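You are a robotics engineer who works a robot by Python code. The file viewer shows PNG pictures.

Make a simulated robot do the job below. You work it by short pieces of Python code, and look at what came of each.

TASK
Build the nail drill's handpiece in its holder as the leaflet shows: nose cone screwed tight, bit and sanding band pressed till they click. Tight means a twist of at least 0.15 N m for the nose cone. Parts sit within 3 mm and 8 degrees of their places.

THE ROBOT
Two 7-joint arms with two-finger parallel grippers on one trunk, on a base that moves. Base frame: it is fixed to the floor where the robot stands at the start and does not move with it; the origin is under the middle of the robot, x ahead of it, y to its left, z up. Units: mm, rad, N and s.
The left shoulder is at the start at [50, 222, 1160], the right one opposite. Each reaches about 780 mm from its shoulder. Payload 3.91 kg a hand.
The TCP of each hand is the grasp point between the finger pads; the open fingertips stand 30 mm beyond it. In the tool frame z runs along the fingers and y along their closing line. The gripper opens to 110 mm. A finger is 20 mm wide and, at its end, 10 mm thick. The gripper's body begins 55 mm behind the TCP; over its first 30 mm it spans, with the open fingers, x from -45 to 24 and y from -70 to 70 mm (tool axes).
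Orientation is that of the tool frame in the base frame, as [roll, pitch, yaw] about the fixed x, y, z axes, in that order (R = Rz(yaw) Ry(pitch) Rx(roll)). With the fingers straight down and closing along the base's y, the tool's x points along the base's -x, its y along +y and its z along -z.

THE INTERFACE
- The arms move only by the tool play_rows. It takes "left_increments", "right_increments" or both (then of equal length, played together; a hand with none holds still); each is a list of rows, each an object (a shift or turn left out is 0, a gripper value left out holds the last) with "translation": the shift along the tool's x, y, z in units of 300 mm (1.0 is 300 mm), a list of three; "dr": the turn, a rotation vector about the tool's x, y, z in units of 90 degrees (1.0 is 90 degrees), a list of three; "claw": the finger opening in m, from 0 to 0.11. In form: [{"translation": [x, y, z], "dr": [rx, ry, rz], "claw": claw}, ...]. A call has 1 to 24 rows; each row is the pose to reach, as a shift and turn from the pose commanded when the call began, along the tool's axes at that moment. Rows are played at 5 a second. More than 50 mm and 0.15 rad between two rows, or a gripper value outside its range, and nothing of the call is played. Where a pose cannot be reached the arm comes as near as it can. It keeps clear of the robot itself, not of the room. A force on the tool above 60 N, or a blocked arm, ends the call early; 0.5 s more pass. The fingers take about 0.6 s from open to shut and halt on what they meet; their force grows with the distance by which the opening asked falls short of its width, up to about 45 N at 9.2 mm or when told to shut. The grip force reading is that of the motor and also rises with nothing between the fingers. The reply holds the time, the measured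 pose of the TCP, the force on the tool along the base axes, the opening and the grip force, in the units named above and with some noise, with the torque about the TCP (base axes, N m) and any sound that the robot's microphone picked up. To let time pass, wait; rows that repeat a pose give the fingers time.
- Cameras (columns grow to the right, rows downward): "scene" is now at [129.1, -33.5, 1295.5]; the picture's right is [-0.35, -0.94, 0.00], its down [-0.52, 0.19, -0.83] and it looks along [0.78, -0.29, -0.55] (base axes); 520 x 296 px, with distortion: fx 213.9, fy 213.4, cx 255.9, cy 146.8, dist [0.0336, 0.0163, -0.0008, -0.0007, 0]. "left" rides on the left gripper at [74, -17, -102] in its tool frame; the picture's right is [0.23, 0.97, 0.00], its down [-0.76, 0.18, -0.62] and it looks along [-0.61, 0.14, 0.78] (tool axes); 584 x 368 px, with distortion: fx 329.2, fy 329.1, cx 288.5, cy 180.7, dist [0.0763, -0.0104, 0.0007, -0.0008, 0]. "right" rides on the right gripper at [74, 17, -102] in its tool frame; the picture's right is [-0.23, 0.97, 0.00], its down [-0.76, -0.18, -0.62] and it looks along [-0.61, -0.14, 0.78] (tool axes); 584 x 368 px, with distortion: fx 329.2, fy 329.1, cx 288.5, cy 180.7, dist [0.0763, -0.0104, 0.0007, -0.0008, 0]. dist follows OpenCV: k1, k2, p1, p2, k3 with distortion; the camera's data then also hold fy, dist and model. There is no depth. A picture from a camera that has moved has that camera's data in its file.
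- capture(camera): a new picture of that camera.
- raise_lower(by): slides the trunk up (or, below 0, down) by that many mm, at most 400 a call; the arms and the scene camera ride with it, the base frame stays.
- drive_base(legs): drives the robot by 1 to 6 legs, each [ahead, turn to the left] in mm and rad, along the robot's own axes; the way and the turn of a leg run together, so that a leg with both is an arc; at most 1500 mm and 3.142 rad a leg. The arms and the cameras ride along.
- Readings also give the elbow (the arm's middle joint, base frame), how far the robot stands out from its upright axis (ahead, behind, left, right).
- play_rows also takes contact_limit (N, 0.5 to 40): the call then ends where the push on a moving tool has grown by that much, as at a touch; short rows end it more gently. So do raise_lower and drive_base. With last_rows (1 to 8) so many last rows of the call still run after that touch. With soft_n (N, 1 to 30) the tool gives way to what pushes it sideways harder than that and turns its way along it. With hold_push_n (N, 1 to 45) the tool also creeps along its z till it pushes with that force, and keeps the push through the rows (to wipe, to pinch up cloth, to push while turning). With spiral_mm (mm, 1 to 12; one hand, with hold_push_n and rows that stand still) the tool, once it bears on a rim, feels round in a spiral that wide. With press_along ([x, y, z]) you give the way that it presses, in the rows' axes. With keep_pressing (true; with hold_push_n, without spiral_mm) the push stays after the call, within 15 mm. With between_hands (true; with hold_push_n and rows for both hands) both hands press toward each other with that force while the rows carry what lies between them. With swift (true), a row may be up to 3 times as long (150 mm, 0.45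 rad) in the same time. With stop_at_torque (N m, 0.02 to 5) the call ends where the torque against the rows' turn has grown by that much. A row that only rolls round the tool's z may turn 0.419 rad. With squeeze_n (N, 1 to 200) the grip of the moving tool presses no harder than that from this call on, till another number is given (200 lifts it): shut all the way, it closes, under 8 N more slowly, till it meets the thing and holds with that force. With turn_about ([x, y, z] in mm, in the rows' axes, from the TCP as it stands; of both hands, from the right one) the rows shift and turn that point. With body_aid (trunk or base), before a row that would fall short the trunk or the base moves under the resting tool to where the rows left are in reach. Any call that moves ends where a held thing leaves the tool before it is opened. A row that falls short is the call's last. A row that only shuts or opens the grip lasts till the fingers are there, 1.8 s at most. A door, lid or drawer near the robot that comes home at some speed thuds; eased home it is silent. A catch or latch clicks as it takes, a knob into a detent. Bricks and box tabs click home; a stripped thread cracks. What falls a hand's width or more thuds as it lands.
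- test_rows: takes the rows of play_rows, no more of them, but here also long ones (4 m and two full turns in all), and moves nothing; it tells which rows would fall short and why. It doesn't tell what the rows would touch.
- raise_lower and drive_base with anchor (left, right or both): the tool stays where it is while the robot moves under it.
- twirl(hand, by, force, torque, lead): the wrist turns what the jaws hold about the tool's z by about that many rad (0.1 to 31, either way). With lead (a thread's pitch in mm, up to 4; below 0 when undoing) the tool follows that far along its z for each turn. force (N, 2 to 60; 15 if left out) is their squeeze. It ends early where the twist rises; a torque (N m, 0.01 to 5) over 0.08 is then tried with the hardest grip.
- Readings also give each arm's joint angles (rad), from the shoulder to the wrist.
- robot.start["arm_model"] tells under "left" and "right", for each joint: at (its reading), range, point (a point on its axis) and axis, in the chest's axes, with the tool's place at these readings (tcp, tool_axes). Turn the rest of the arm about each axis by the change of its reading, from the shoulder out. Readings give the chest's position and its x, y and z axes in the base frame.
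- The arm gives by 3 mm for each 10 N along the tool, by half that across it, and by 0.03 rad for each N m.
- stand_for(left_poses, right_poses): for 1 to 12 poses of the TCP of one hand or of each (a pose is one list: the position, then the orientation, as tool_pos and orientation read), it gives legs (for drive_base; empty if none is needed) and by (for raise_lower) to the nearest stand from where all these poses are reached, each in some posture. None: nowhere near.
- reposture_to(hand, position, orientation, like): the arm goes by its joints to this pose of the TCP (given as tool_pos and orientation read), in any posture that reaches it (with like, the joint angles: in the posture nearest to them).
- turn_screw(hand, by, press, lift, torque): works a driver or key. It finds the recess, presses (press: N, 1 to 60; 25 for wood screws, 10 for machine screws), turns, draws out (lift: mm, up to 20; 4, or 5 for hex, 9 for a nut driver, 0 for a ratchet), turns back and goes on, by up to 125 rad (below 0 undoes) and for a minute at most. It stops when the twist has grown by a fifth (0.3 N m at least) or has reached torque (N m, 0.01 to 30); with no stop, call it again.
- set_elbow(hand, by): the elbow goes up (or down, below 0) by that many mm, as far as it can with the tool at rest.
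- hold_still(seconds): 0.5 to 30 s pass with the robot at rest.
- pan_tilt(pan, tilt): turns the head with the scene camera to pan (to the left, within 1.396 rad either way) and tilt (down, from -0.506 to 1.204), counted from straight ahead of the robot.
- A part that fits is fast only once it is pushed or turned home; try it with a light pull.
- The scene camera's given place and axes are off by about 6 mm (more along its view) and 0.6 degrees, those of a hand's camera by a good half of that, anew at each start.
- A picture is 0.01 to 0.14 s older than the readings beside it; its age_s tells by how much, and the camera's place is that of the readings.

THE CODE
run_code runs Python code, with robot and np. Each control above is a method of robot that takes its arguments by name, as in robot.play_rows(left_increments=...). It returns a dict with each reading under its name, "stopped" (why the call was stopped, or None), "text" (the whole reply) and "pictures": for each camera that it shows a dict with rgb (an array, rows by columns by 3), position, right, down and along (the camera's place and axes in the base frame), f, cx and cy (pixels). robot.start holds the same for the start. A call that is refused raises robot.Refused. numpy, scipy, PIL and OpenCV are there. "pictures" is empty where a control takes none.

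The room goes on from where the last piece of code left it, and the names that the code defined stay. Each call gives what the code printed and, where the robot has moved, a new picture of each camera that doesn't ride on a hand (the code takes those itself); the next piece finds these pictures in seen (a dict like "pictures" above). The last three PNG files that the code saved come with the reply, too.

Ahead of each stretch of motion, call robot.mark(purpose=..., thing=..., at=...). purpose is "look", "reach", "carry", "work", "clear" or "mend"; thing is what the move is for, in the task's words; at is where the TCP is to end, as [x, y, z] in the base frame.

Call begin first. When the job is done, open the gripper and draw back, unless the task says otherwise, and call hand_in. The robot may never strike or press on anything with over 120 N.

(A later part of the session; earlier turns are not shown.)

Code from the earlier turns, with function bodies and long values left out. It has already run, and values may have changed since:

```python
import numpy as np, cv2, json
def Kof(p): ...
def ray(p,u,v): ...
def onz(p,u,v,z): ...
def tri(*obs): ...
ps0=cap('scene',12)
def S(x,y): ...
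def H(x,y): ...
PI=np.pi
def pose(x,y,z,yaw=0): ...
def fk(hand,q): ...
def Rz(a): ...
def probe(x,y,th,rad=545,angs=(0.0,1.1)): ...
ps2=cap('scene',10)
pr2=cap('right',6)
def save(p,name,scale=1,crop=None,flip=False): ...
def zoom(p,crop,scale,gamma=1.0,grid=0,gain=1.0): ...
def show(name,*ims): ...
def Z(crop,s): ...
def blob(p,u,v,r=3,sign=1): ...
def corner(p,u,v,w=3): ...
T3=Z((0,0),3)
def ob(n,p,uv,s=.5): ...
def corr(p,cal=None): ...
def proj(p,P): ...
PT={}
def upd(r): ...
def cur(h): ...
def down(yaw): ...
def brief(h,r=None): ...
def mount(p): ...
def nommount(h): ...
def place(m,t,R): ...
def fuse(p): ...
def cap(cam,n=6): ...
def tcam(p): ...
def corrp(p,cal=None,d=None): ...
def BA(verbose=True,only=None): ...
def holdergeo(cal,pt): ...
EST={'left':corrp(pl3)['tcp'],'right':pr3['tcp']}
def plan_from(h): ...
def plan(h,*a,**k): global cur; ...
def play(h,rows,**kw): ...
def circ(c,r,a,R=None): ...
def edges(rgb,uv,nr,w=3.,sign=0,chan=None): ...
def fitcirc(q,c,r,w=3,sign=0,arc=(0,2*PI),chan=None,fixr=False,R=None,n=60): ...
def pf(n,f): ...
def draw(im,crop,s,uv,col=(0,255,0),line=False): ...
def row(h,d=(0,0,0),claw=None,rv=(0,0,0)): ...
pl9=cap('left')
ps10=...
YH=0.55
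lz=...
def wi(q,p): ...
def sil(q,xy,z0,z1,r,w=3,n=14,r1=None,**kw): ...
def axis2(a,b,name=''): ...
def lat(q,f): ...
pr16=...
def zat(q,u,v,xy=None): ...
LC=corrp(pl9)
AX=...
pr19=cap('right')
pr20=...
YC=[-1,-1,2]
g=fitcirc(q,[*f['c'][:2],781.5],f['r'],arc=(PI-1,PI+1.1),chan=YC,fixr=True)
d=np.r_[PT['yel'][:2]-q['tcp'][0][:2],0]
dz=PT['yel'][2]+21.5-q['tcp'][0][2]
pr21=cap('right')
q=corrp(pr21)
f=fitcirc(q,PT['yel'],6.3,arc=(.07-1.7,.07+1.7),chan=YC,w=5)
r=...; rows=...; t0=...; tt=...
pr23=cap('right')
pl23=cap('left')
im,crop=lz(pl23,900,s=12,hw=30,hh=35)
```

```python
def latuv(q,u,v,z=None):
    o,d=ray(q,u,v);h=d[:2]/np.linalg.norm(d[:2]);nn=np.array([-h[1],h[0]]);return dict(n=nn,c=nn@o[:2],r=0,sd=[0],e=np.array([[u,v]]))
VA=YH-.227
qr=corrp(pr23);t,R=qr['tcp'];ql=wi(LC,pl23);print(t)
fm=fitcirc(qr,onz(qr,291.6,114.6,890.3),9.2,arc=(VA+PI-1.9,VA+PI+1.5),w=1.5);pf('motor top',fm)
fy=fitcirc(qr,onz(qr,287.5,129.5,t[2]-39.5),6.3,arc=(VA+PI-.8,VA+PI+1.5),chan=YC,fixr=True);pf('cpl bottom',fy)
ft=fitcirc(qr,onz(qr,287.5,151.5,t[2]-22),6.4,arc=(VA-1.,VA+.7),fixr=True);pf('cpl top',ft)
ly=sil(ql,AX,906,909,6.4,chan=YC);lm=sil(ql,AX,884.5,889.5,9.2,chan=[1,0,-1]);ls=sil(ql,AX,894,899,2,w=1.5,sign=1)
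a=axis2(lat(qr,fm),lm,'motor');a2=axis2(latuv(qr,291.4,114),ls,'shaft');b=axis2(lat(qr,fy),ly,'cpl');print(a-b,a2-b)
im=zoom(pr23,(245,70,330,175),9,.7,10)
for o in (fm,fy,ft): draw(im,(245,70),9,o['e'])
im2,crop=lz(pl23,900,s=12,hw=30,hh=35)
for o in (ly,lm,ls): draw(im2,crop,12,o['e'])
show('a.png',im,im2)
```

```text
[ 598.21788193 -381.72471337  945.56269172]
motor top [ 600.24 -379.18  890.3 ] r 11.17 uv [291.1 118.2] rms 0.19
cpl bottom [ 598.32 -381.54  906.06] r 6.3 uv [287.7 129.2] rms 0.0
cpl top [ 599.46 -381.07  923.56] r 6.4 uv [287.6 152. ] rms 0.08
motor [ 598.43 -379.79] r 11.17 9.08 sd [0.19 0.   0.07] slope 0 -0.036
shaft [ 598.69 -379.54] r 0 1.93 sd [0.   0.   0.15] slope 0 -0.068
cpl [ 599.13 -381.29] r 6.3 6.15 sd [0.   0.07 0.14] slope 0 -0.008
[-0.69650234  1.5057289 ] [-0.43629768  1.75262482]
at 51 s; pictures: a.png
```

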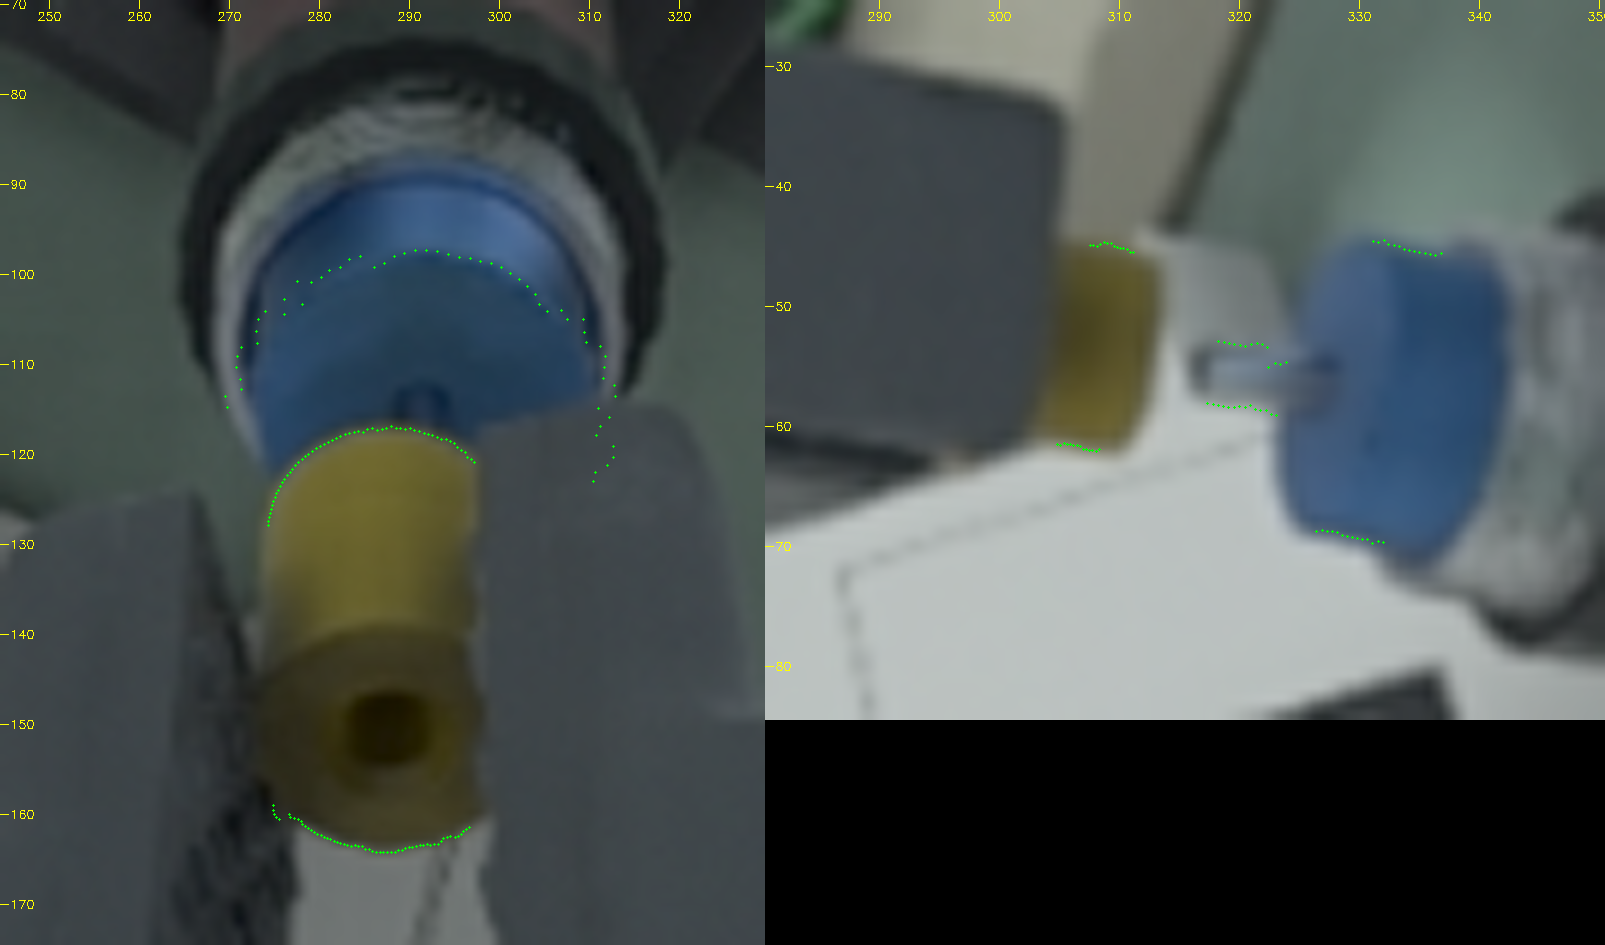

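```python
r=play('right',[row('right',(-.5,1.6,-1.5)),row('right',(-.5,1.6,-3))])
pr24=cap('right');pl24=cap('left')
qr=corrp(pr24);t,R=qr['tcp'];ql=wi(LC,pl24);print(t)
fy=fitcirc(qr,onz(qr,287.7,129.2,t[2]-39.5),6.3,arc=(VA+PI-.8,VA+PI+1.5),chan=YC,fixr=True);pf('cpl bottom',fy)
fn=fitcirc(qr,[*AX,882.7],10,arc=(VA+PI-1.7,VA+PI+1.7),chan=[1,0,-1],w=4);pf('neck',fn)
fn0=fitcirc(corrp(pr23),[*AX,882.7],10,arc=(VA+PI-1.7,VA+PI+1.7),chan=[1,0,-1],w=4);pf('neck before',fn0)
ly=sil(ql,AX,903,906,6.4,chan=YC);lm=sil(ql,AX,884.5,889.5,9.2,chan=[1,0,-1])
a=axis2(lat(qr,fn),lm,'motor');b=axis2(lat(qr,fy),ly,'cpl');print(a-b)
im,crop=lz(pl24,900,s=12,hw=30,hh=35);show('a.png',zoom(pr24,(245,70,330,175),9,.7,10),im)
```

```text
t 51.6 stop None pos [596.5, -378.5, 943.7] ori [-3.137, 0.001, -2.596] F [0.6, -0.1, -0.6] T [0.02, 0.01, 0.04] gap 11.9 grip 17.7 q [1.094, 0.48, -1.353, 1.885, -1.977, 1.684, -2.278]
  >> ["right joints allow a turn about the tool's z of: [5.411, -0.698]"]
  meas-est [-0.1 -0.2  1.2] [-0.0034 -0.0032 -0.0044]
[ 596.60825553 -378.90163966  942.60925345]
cpl bottom [ 596.79 -378.79  903.11] r 6.3 uv [287.6 129.2] rms 0.0
neck [ 596.9  -379.07  882.7 ] r 9.09 uv [287.3 109.4] rms 0.28
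neck before [ 595.64 -380.87  882.7 ] r 8.58 uv [290.8 102.7] rms 0.44
motor [ 598.   -378.74] r 9.09 9.01 sd [0.28 0.08 0.  ] slope 0 0.01
cpl [ 597.53 -378.56] r 6.3 6.21 sd [0.   0.07 0.07] slope 0 0.007
[ 0.46421408 -0.18161983]
at 52 s; pictures: scene, a.png
```

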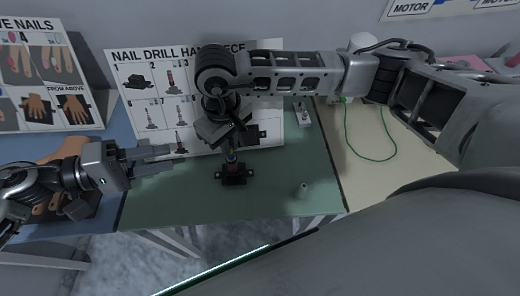

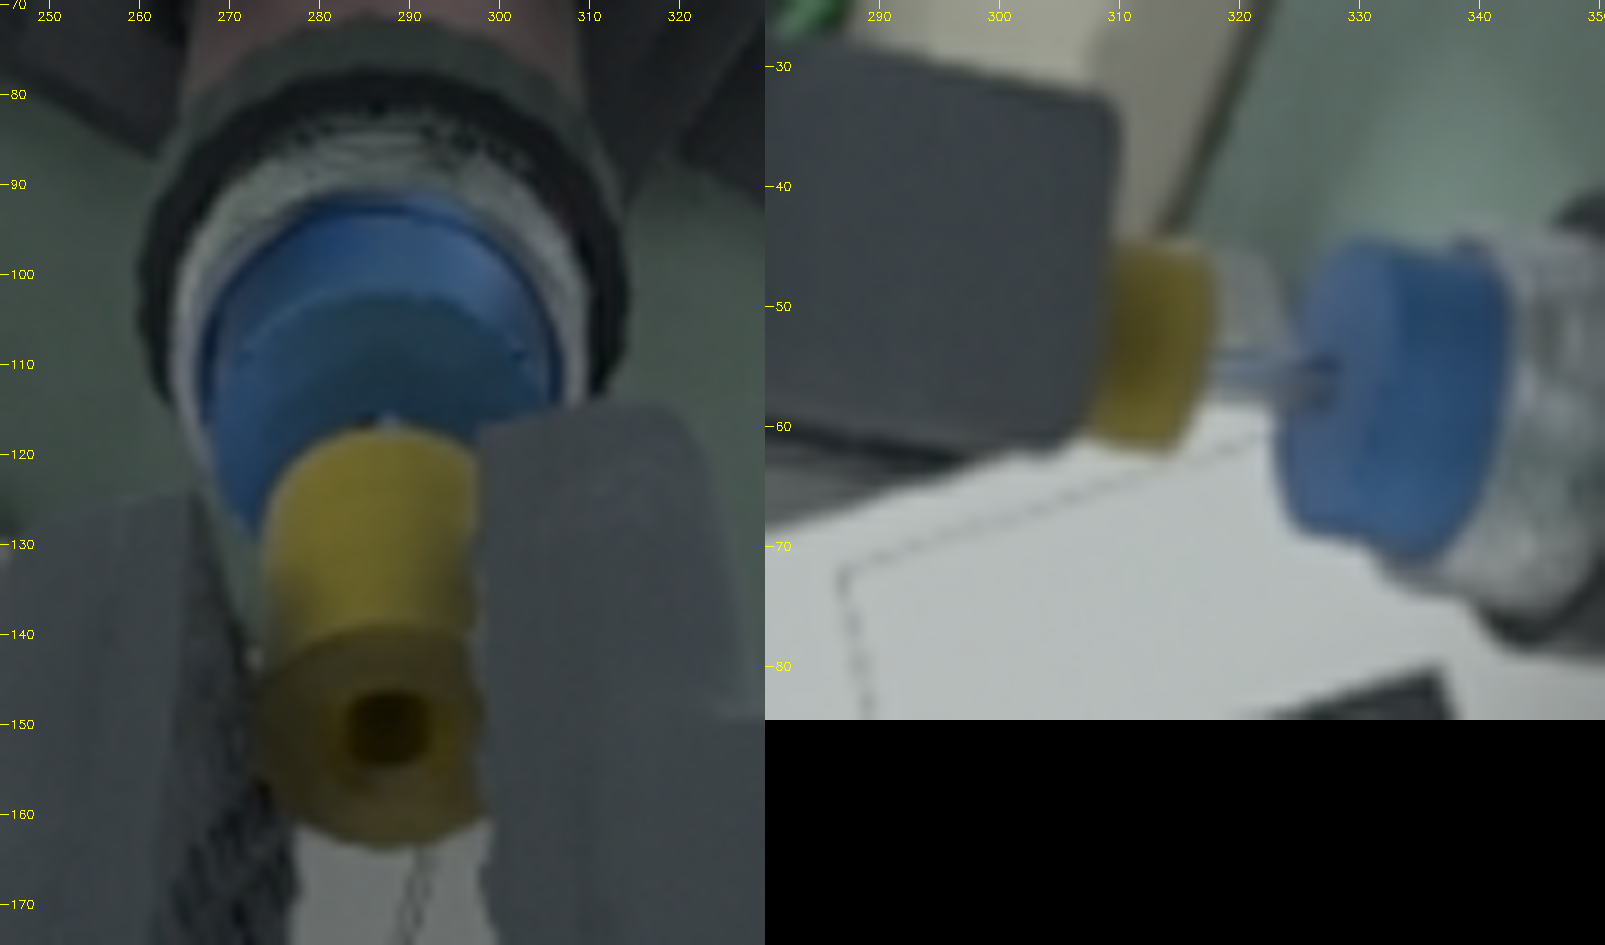

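```python
d=np.array([0.5,0,0])
r=play('right',[row('right',d+[0,0,-z]) for z in (1.5,3,5,7,9,11,13,15,17)],contact_limit=6)
pr25=cap('right');pl25=cap('left')
im,crop=lz(pl25,900,s=12,hw=30,hh=35);show('a.png',zoom(pr25,(245,70,330,175),9,.7,10),im)
```

```text
t 54.0 stop stopped in row 9 (right hand): the force on the tool changed by as much as was asked; the commanded pose now lies on the row's line, as far along as the tool got pos [597.9, -378.4, 930.6] ori [-3.137, 0.001, -2.596] F [0.4, -0.3, 0.2] T [0.01, -0.01, 0.0] gap 11.9 grip 17.3 q [1.08, 0.476, -1.37, 1.868, -1.998, 1.662, -2.288]
  >> ["right joints allow a turn about the tool's z of: [5.411, -0.698]", "stopped in row 9 (right hand): the force on the tool changed by as much as was asked; the commanded pose now lies on the row's line, as far along as the tool got"]
  meas-est [0. 0. 0.] [0. 0. 0.]
at 54 s; pictures: scene, a.png
```

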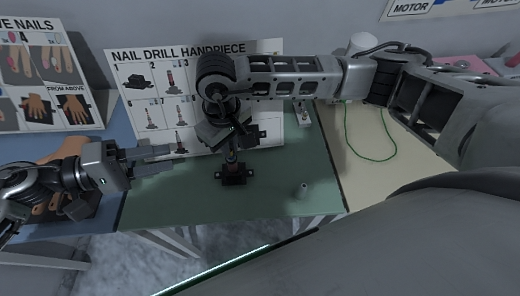

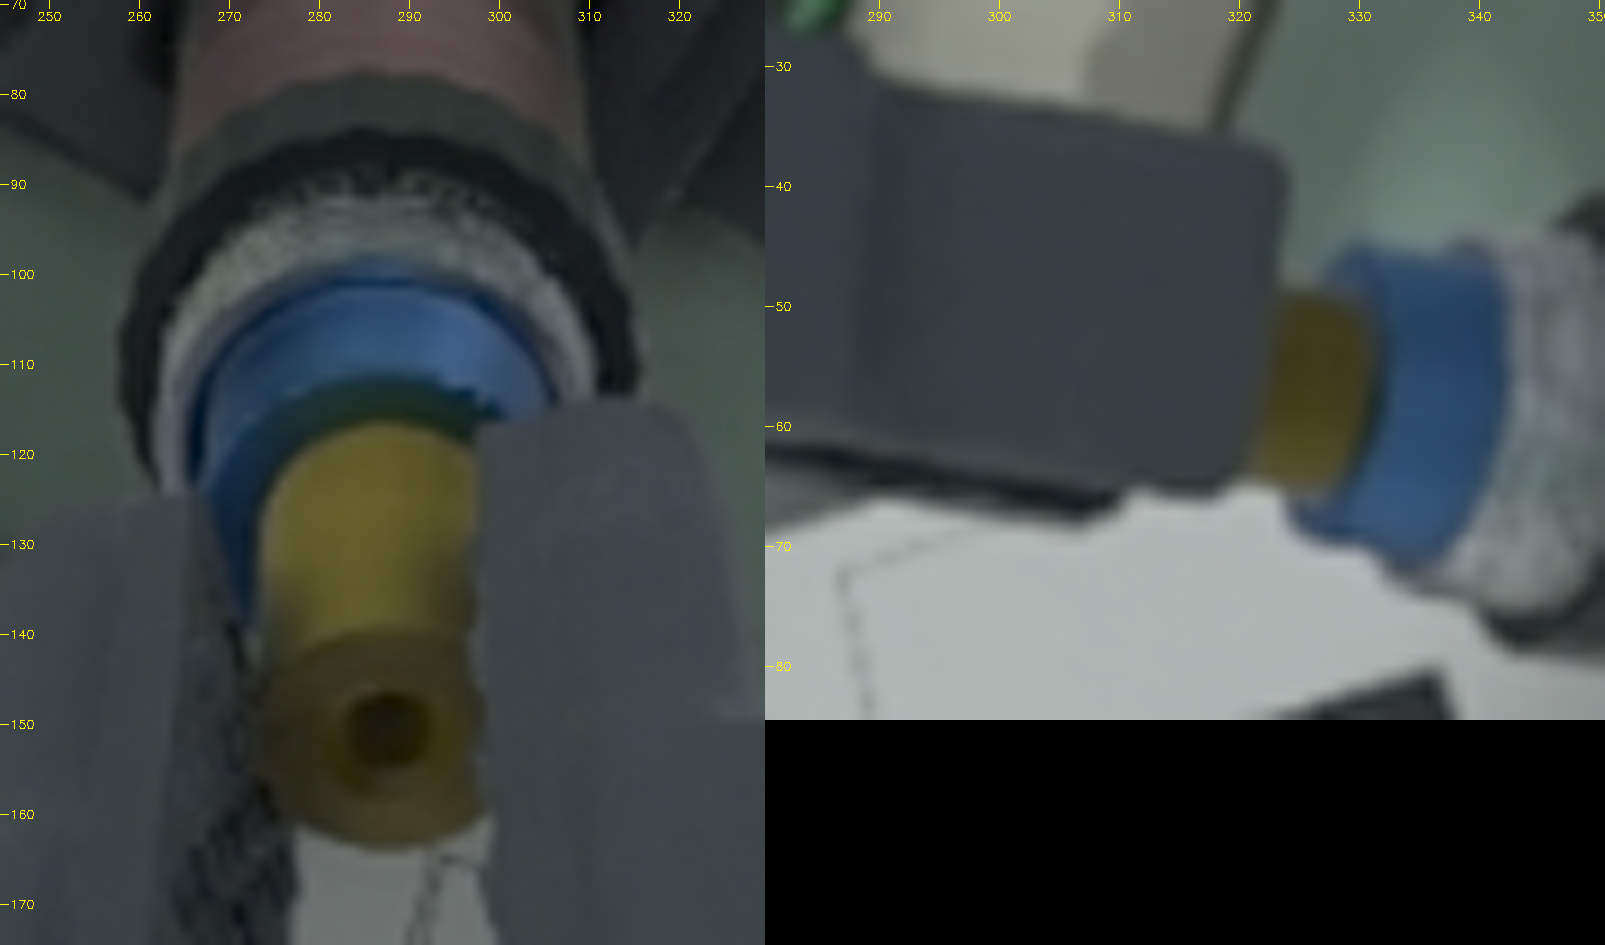

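```python
c0,c2,c10,cr2,cl9=corrp(ps0),corrp(ps2),corrp(ps10),corrp(pr2),corrp(pl9)
print('lamp head',tri((c0,*S(1032,85)),(c2,*T3(1130,35)),(c10,362.5,41.5)))
print('lamp head left',tri((c0,*S(975,92)),(c2,*T3(1085,35))))
print('lamp box front left top',tri((c0,*S(915,308)),(c2,*T3(1003,214)),(cr2,*H(567,513))))
print('leaflet BR',tri((c2,*T3(860,394)),(corrp(pr16),310,228)),'TR',tri((c0,*S(740,67)),(c2,*T3(858,18)),(cl9,583.5-1087/2.5,272/2.5-.5)))
print('support rear',onz(cr2,*H(803,480),781.5))
print({k:PT[k].round(1) for k in ('sp','bit','band','rFL','rBL')})
EST['right']=(pr25['tcp'][0],down(YH));t0=EST['right'][0];YR=-0.17
rows=plan('right',[t0+[0,0,34],[600,-440,965],[635,-645,930],[723,-651.3,897],[723,-651.3,880]],down(YR),claw=30,rspan=(.1,.65),blend=18)
print(len(rows),robot.test_rows(right_increments=rows)['text'])
rows2=plan('right',[t0+[0,0,34],[635,-645,930],[783,-662,890],[783,-662,830]],down(YR),claw=30,rspan=(.1,.6),blend=18)
print(len(rows2),robot.test_rows(right_increments=rows2)['text'])
```

```text
lamp head (array([ 759.8, -791.1, 1018.3]), [1.7, 1.6, 1.4])
lamp head left (array([ 805.9, -790.6, 1000.4]), [0.3, 0.3])
lamp box front left top (array([ 775.6, -755.3,  849.7]), [2.9, 5.1, 2.9])
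leaflet BR (array([ 649.1, -553.5,  787.6]), [0.3, 0.3]) TR (array([ 797.6, -575.1, 1046.5]), [0.5, 0.8, 1.3])
support rear [ 842.10204258 -580.3295705   781.5       ]
{'sp': array([ 723. , -651.3,  832.2]), 'bit': array([ 754.2, -656.4,  819.4]), 'band': array([ 783. , -661.6,  812.7]), 'rFL': array([ 706.8, -627.4,  798.1]), 'rBL': array([ 805.6, -644.6,  798.6])}
12 every row is in reach
14 every row is in reach
at 54 s; pictures: scene
```

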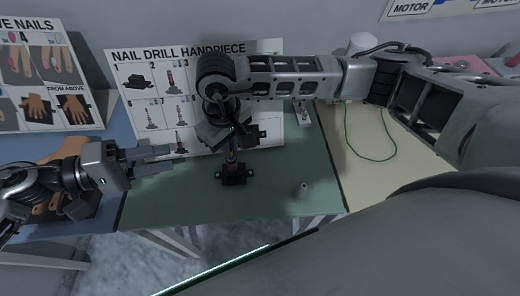

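```python
robot.mark(purpose='clear',thing='yellow coupling',at=[*AX,965])
r=play('right',[row('right',claw=30)])
robot.mark(purpose='reach',thing='spindle with bearings',at=[723,-651.3,830])
rows=plan('right',[t0+[0,0,34],[600,-440,965],[635,-645,930],[723,-651.3,897],[723,-651.3,878]],down(YR),claw=30,rspan=(.1,.65),blend=18)
r=play('right',rows);print(r['right_elbow'])
pr26=cap('right');pl26=cap('left');ps26=cap('scene',6)
im,crop=lz(pl26,900,s=12,hw=30,hh=35);show('a.png',zoom(pr26,(235,50,345,190),7,.8,10),im)
show('b.png',zoom(pr26,(0,0,584,368),2,.8))
show('c.png',zoom(ps26,(200,0,420,200),4,.8))
```

```text
t 54.5 stop None pos [597.9, -378.5, 930.6] ori [-3.137, 0.001, -2.596] F [-0.6, -0.1, 0.6] T [0.01, 0.04, 0.0] gap 30.0 grip 0.1 q [1.08, 0.476, -1.37, 1.869, -1.998, 1.662, -2.286]
  >> ['left_mean force: [-0.04, -0.06, 0.0]', 'right_mean force: [-0.12, 0.42, 0.22]', "right joints allow a turn about the tool's z of: [5.411, -0.698]"]
  meas-est [ 0.3 -0.3 -0.4] [-0.0034 -0.0032 -0.0044]
t 57.4 stop None pos [721.7, -652.9, 879.5] ori [3.141, -0.004, 2.974] F [0.3, -0.7, -0.3] T [0.03, -0.02, -0.01] gap 30.0 grip 0.1 q [0.986, 0.908, -1.204, 1.356, -1.887, 1.395, -2.491]
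  >> ["right joints allow a turn about the tool's z of: [5.934, -0.524]"]
  meas-est [-1.3 -1.6  1.5] [0.0013 0.0038 0.0024]
[463.4, -769.0, 1126.6]
at 57 s; pictures: scene, a.png, b.png, c.png
```

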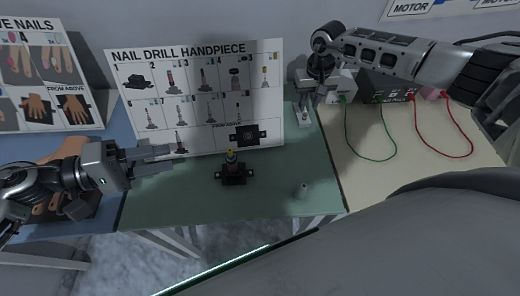

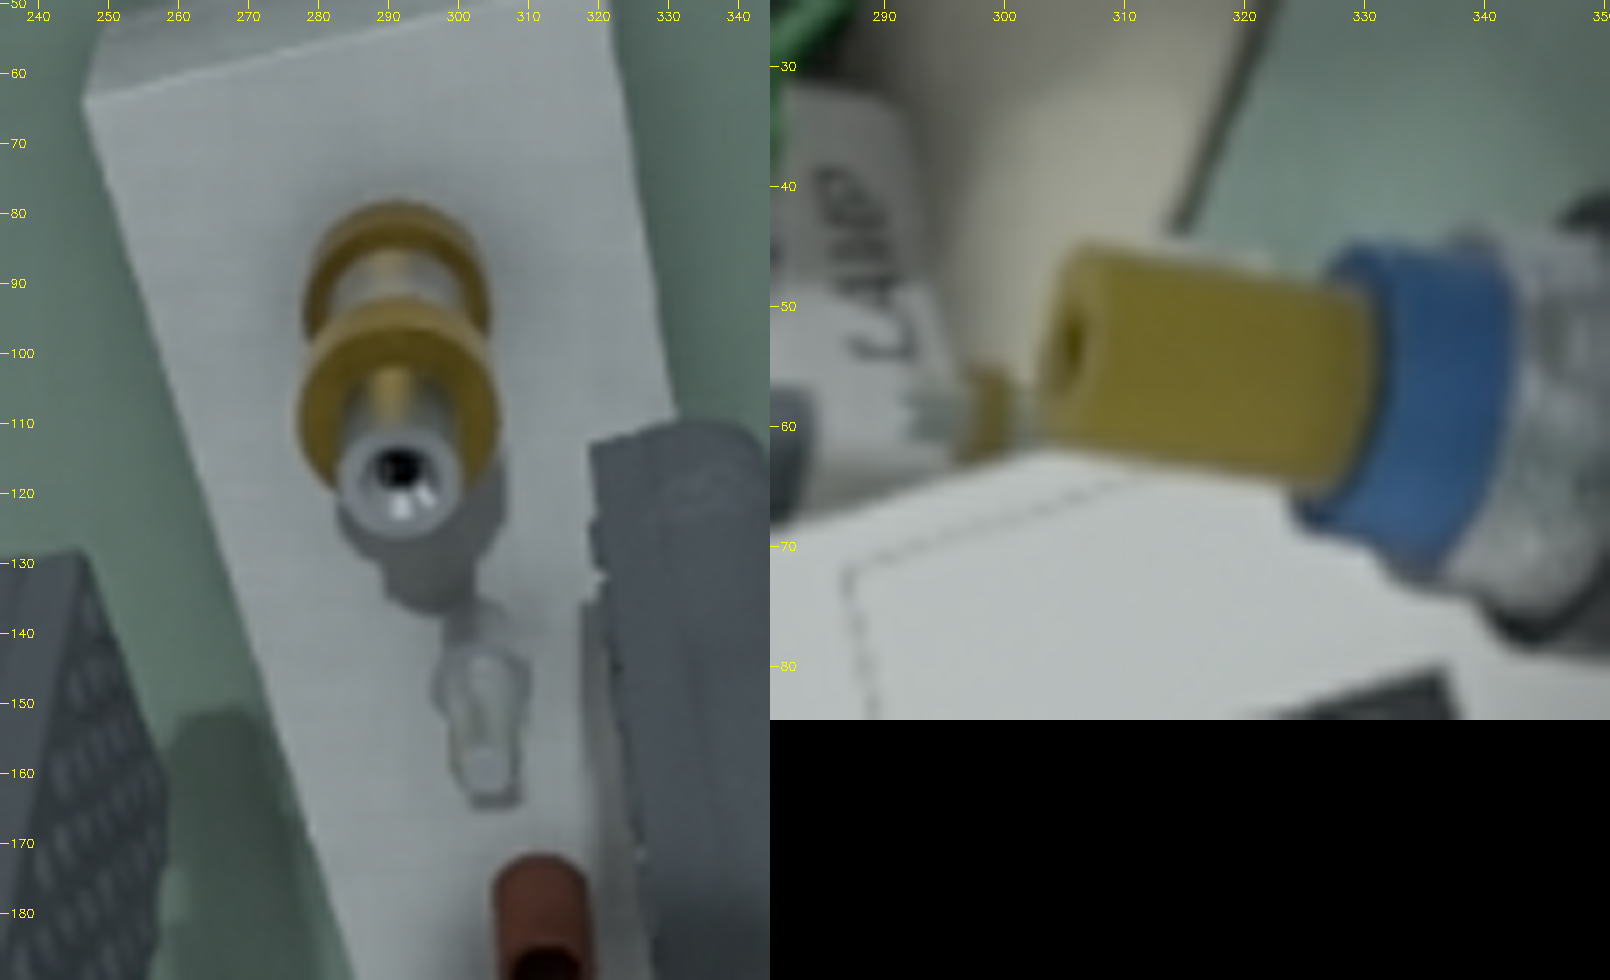

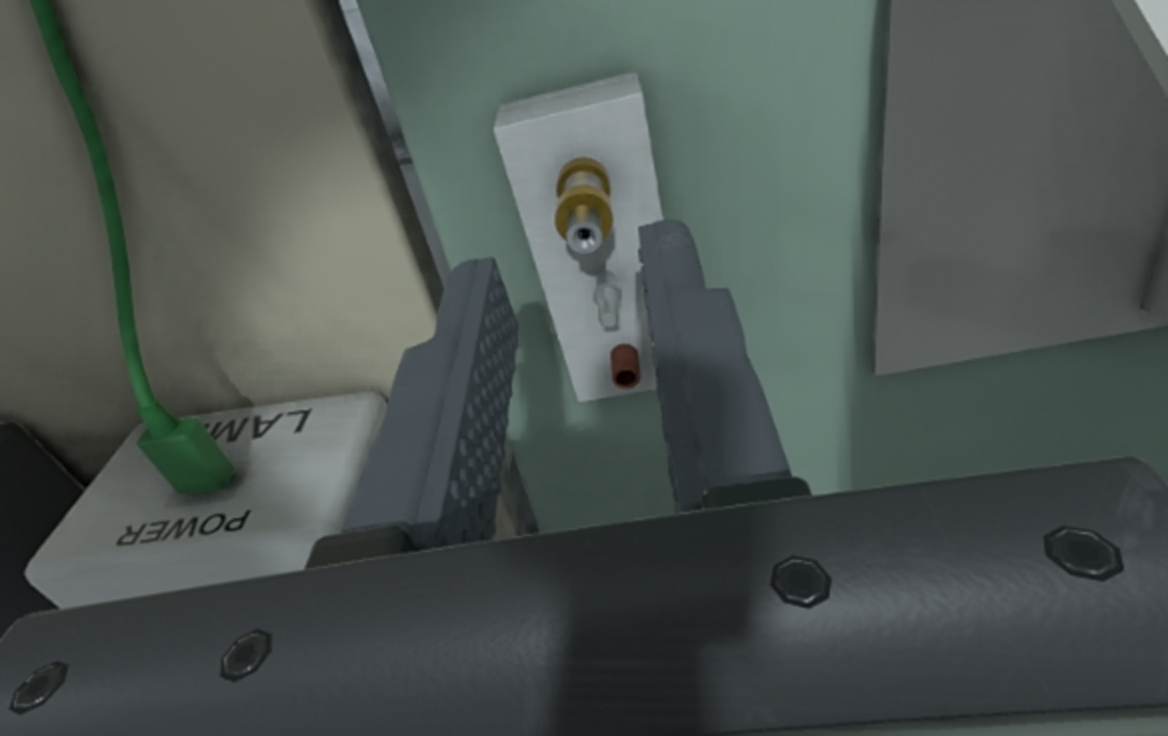

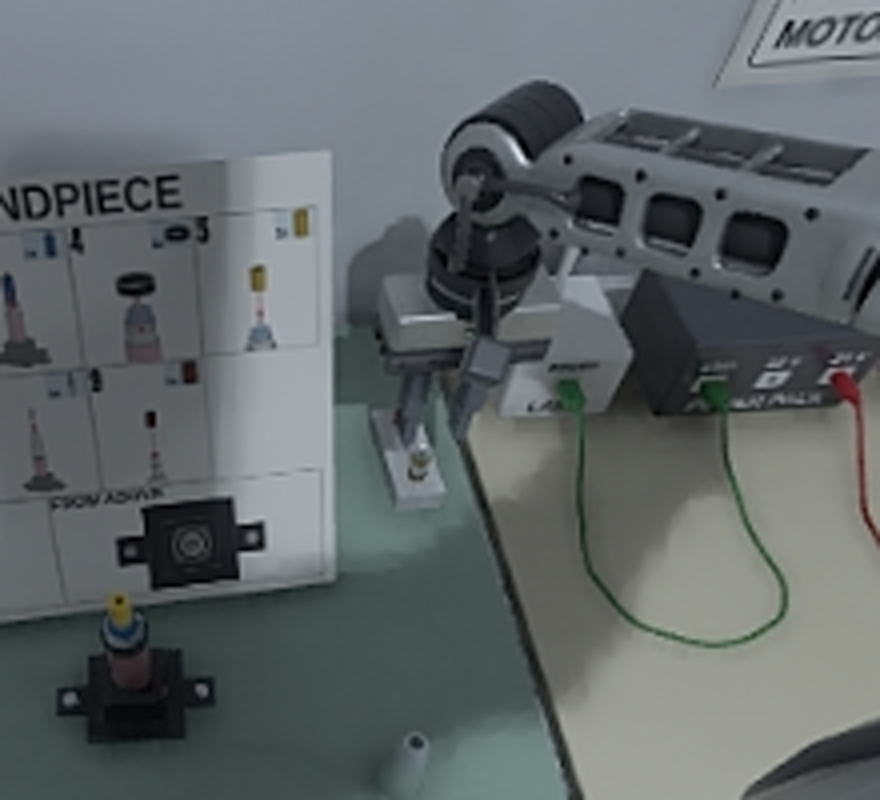

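```python
A=Z((235,50),7)
ob('sp',pr26,A(399,480),.3);ob('bit',pr26,A(487,776),.7);ob('band',pr26,(313,189),.6);ob('rFL',pr26,H(643,93),.8)
_=BA(only=['sp','bit','band','rFL','rBL'])
q=corrp(pr26);print(q['tcp'][0]);VR=YR-.227
sp=PT['sp']
for z in (820,822,824): pf('upper bearing top',fitcirc(q,[*sp[:2],z],7,arc=(VR+.9,VR+2*PI-.9),w=2))
u=sil(q,sp[:2],819,821,7,chan=YC);l=sil(q,sp[:2],800,803,7,chan=YC);print(u['r'],u['off'],l['r'],l['off'])
v=sp[:2]-q['position'][:2];v/=np.linalg.norm(v)
for n,xy in dict(lowb=(396,199),lowt=(396,223),upb=(398,296),upt=(398,326)).items(): print(n,zat(q,*A(*xy),xy=sp[:2]-v*7))
crop=(280,130,335,205);show('a.png',zoom(pr26,crop,13,1.3,10,1.4),zoom(pr26,(265,70,320,135),13,1,10,1.3))
```

```text
scene [  2.6   4.9 -15.1] [-0.55  0.51  0.33] +- [1.7 2.1 1.2] [0.19 0.15 0.11]
left [ 0.6 -1.4 -8.5] [0.04 0.13 0.01] +- [0.3 0.5 0.5] [0.11 0.09 0.07]
right [ 1.2 -4.   2.7] [ 0.04 -0.15 -0.12] +- [0.3 0.4 0.5] [0.09 0.1  0.07]
fg [-0.35  1.11  0.19] [0.09 0.16 0.6 ] [[0.5, -0.8], [-0.9, 0.3], [-0.4, -0.5], [0.1, -0.1], [-0.2, 2.3], [0.5, 0.2], [0.4, -0.3], [0.2, -0.0], [-0.1, -0.5], [-0.2, 0.2], [0.6, -0.1], [-0.4, -0.2], [-0.0, 0.4], [0.3, 0.0], [0.2, 0.8], [-0.5, -0.4]]
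band [ 784.2 -661.   811.3] [2.2 0.7 2.4] [('r', 0.1, -0.0), ('s', -0.4, -0.2), ('r', -0.1, 0.0)]
bit [ 755.8 -656.4  818.4] [1.8 0.7 2.3] [('r', -0.3, 0.5), ('s', -0.2, -0.1), ('r', 0.1, -0.4)]
rBL [ 805.2 -644.2  798.6] [4.  0.9 3.6] [('r', -0.0, -0.0), ('s', -0.0, -0.2)]
rFL [ 705.7 -627.1  798.9] [1.  0.5 1.9] [('r', 0.1, -0.1), ('s', 0.2, 0.1), ('r', -0.0, 0.1)]
sp [ 721.1 -650.2  832.7] [0.9 0.5 1.4] [('r', 0.7, -0.7), ('s', 0.1, 0.2), ('s', 0.2, -0.1), ('l', 0.4, -0.6), ('s', 0.1, 0.1), ('r', -0.0, 0.1)]
[ 722.05665689 -652.89202582  879.43418727]
upper bearing top [ 722.92 -650.89  820.  ] r 7.55 uv [291.5 109.9] rms 0.02
upper bearing top [ 722.   -650.51  822.  ] r 7.45 uv [291.5 109.9] rms 0.02
upper bearing top [ 721.09 -650.15  824.  ] r 7.35 uv [291.5 109.9] rms 0.01
7.205402981472996 -0.05147652958228563 7.222311921495358 -0.054998137734940195
lowb [ 714.7 -647.6  799.7]
lowt [ 714.6 -647.6  804.5]
upb [ 714.7 -647.5  818. ]
upt [ 714.7 -647.5  823.1]
at 57 s; pictures: a.png
```

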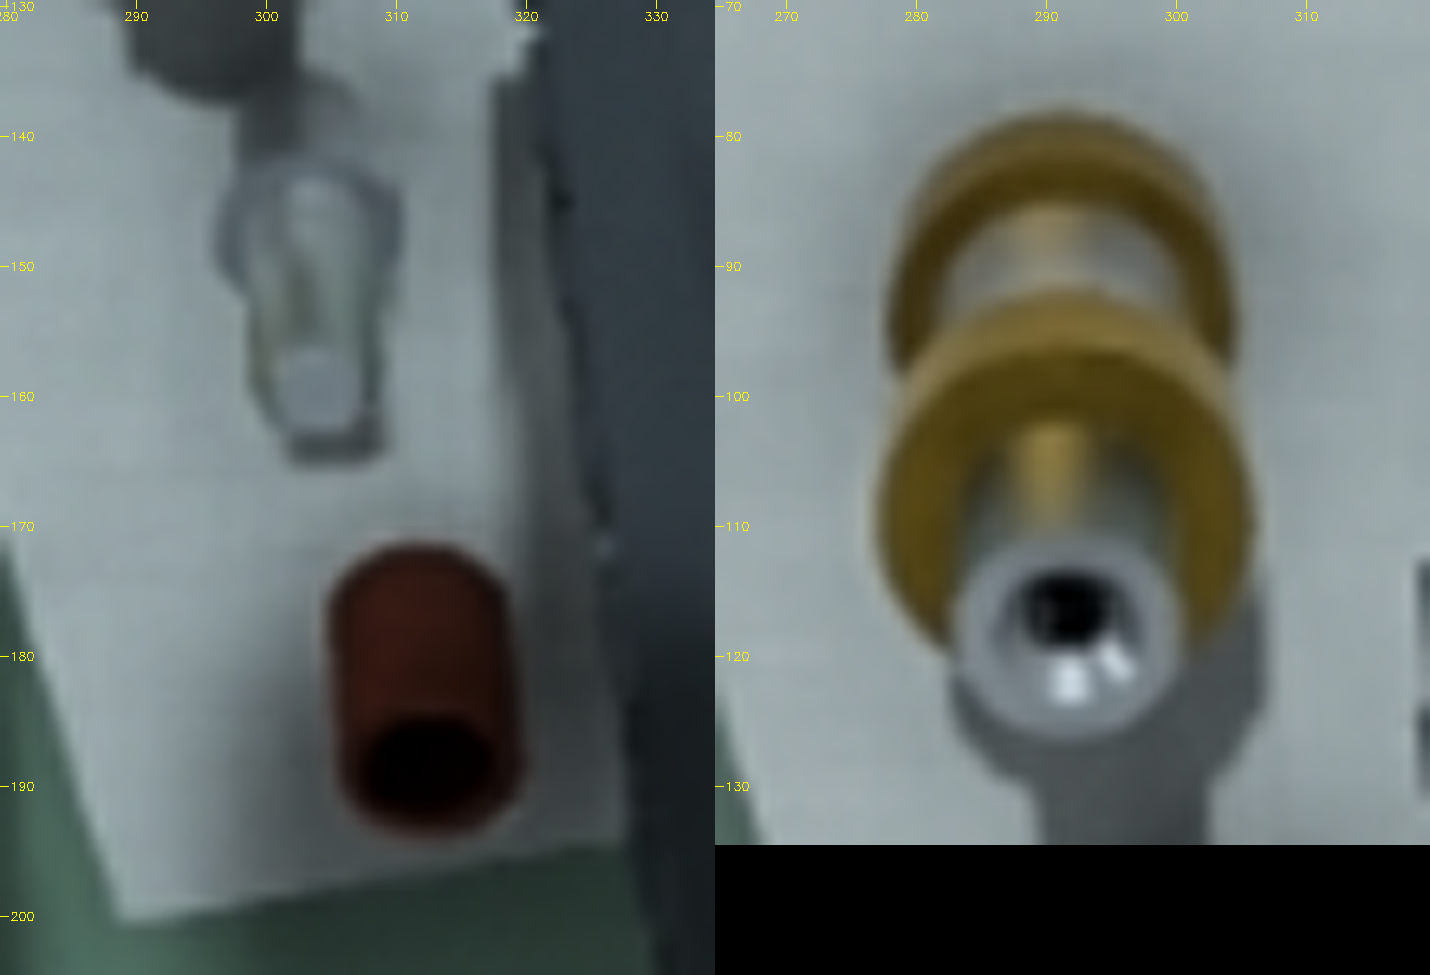

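```python
tc=corrp(pr26)['tcp'][0];EST['right']=((tc+EST['right'][0])/2,EST['right'][1])
rows=plan('right',[[721.5,-650.3,862],[721.5,-650.3,831]],claw=24,step=25)
r=play('right',rows)
pr27=cap('right');q=corrp(pr27);f=fitcirc(q,[721.5,-650.3,823],7.3,arc=(VR+.9,VR+2*PI-.9),w=5,chan=YC);pf('upper',f)
print(q['tcp'][1].inv().apply(f['c']-q['tcp'][0]))
show('a.png',draw(zoom(pr27,(230,90,350,260),6,.7,10),(230,90),6,f['pts']))
```

```text
t 58.6 stop None pos [721.4, -651.2, 831.5] ori [-3.141, 0.006, 2.974] F [-0.2, 0.4, -0.1] T [0.02, 0.0, 0.02] gap 23.3 grip 0.1 q [0.923, 0.846, -1.232, 1.255, -1.923, 1.286, -2.517]
  >> ["right joints allow a turn about the tool's z of: [5.934, -0.524]"]
  meas-est [-0.1 -0.9  0.5] [-0.0016 -0.0058  0.0024]
upper [ 720.81 -649.97  823.  ] r 7.36 uv [286.9 167.4] rms 0.17
[0.98963761 0.32195194 7.43152145]
at 59 s; pictures: scene, a.png
```

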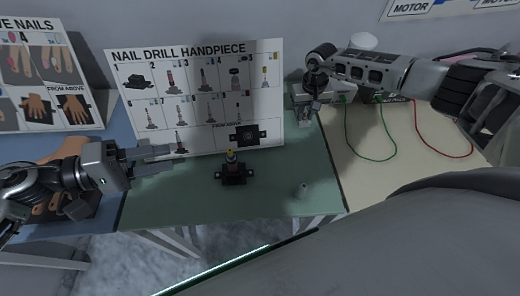

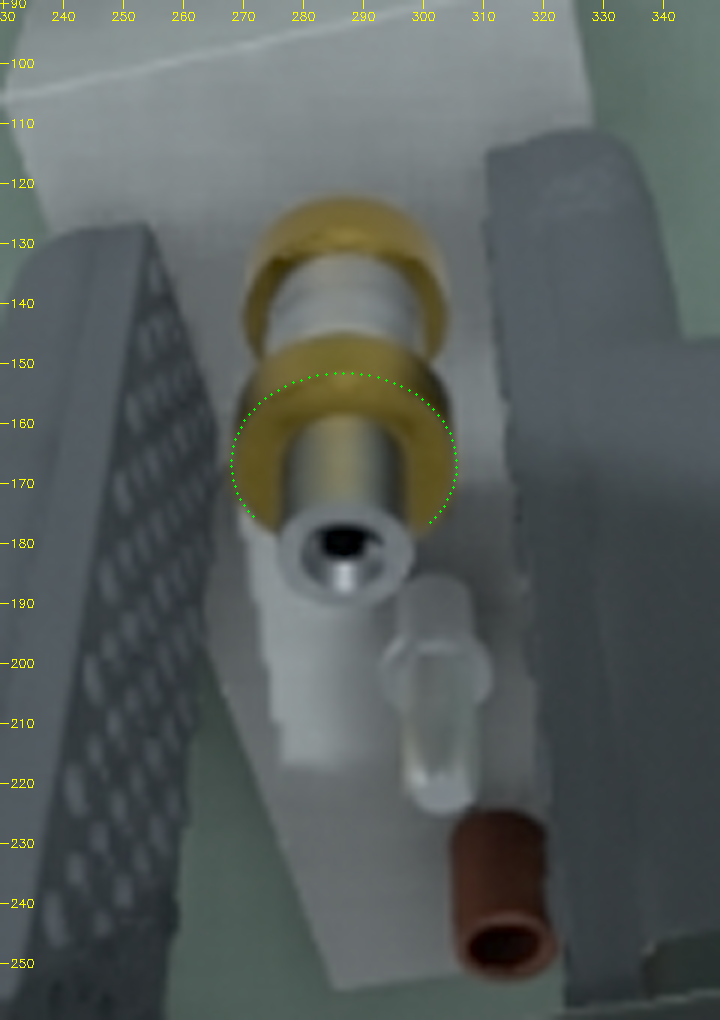

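```python
r=play('right',[row('right',claw=0)],squeeze_n=25)
pr28=cap('right')
if 12<r['right_finger_gap']<16:
    robot.mark(purpose='carry',thing='spindle into the coupling',at=[*AX,941])
    r=play('right',[row('right',(0,0,z)) for z in (4,11,24,42,52)])
pr29=cap('right');pl29=cap('left')
show('a.png',zoom(pr29,(230,50,350,220),6,.7,10),zoom(pl29,(250,30,320,90),12,.7,10))
```

```text
t 59.4 stop None pos [721.3, -651.2, 831.4] ori [-3.141, 0.006, 2.974] F [-0.5, -1.2, 0.1] T [0.02, -0.04, -0.03] gap 14.0 grip 23.9 q [0.923, 0.846, -1.232, 1.255, -1.923, 1.286, -2.515]
  >> ['left_mean force: [-0.05, -0.1, 0.1]', 'right_mean force: [0.08, 0.26, -0.23]', "right joints allow a turn about the tool's z of: [5.934, -0.524]"]
  meas-est [-0.2 -0.9  0.4] [-0.0016 -0.0058  0.0024]
t 60.8 stop None pos [723.3, -651.3, 882.6] ori [-3.141, 0.006, 2.974] F [0.0, 0.8, -0.2] T [-0.01, 0.0, 0.02] gap 13.9 grip 23.9 q [0.993, 0.911, -1.204, 1.37, -1.89, 1.398, -2.48]
  >> ["right joints allow a turn about the tool's z of: [5.934, -0.524]"]
  meas-est [ 1.8 -1.  -0.4] [-0.0016 -0.0058  0.0024]
at 61 s; pictures: scene, a.png
```

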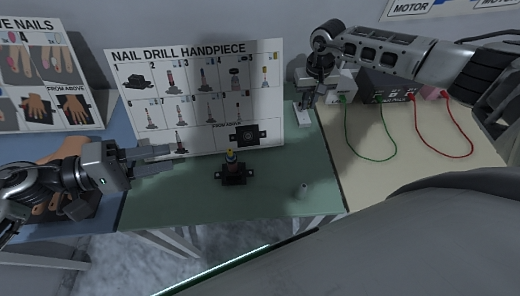

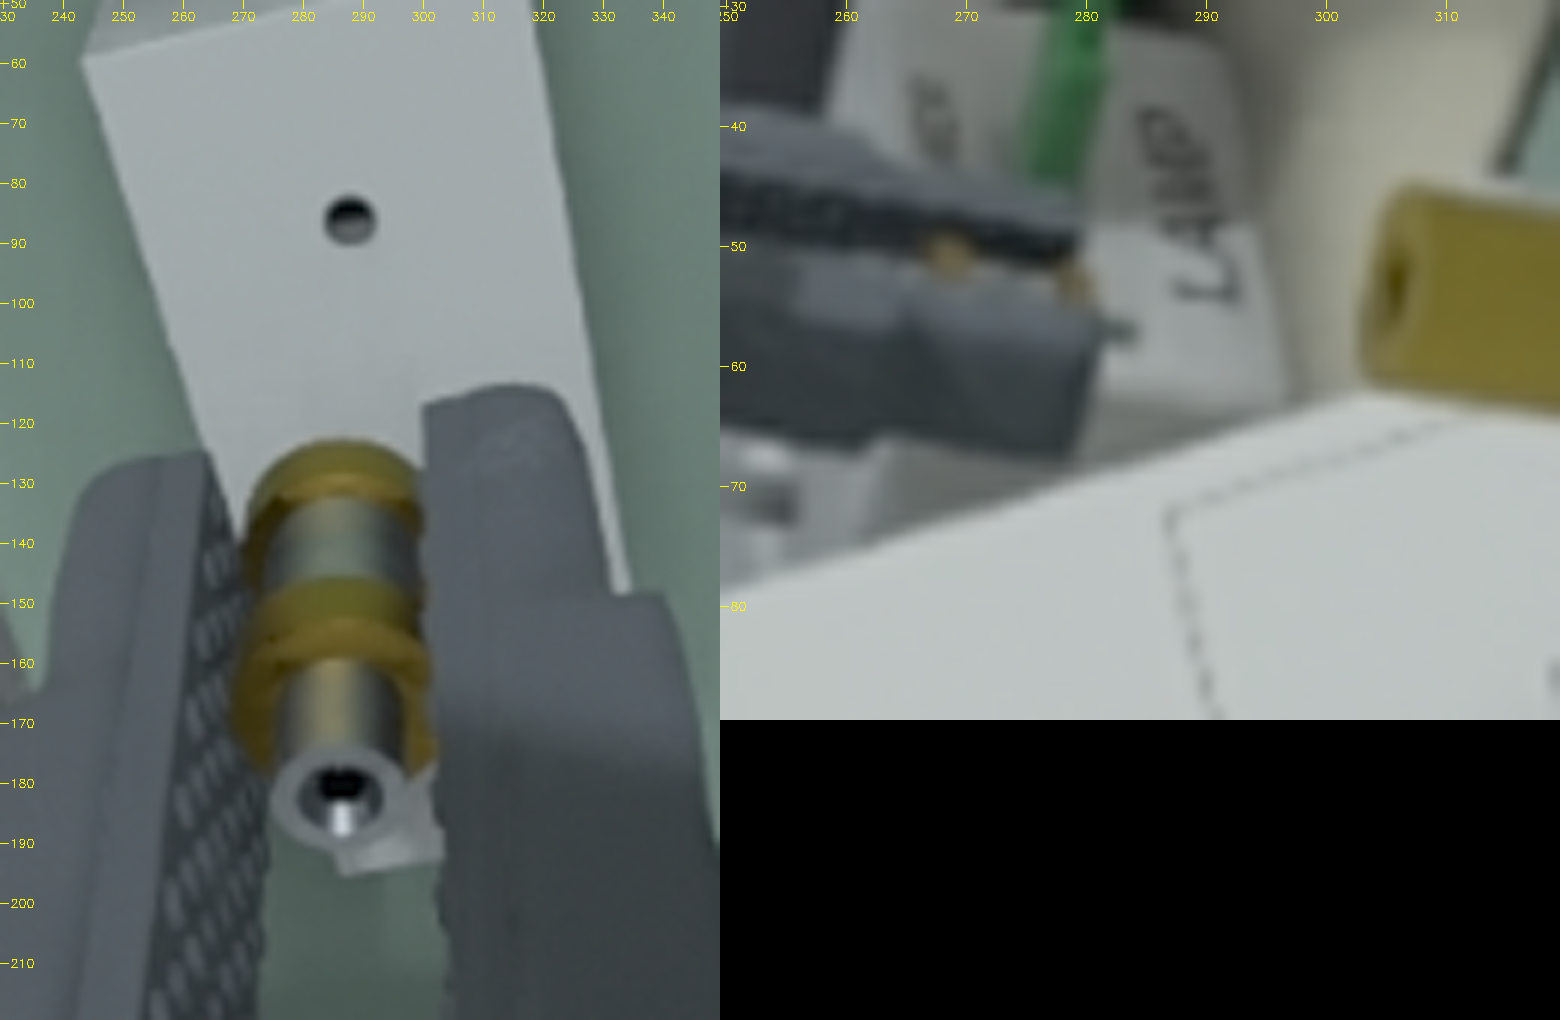

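```python
tip=zat(LC,284.3,57.3,xy=pr29['tcp'][0][:2]);print(tip,pr29['tcp'][0][2]-tip[2]);print('cpl top',zat(LC,305.5,53.3))
T=np.array([598.2,-379.3])+np.array([.8,.4])
rows=plan('right',[[640,-645,935],[605,-450,978],[*T,978],[*T,953]],down(YH),rspan=(.25,.85),blend=16)
tt=robot.test_rows(right_increments=rows)['text'];print(len(rows),tt)
if 'every row' in tt and pr29['tcp'][0][2]-tip[2]<42.5:
    r=play('right',rows)
pr30=cap('right');pl30=cap('left')
im,crop=lz(pl30,912,s=14,hw=25,hh=30);show('a.png',zoom(pr30,(245,70,330,195),8,.7,10),im)
```

```text
[ 722.5 -650.9  845.7] 37.54521572704334
cpl top [ 598.7 -379.8  909.6]
12 every row is in reach
t 63.6 stop None pos [598.3, -379.9, 951.3] ori [-3.138, 0.0, -2.597] F [-0.2, -0.9, -0.4] T [0.03, 0.02, 0.0] gap 13.9 grip 23.8 q [1.112, 0.478, -1.342, 1.888, -1.957, 1.7, -2.278]
  >> ["right joints allow a turn about the tool's z of: [5.411, -0.698]"]
  meas-est [-0.7 -1.  -1.7] [-0.0031 -0.0019 -0.0054]
at 64 s; pictures: scene, a.png
```

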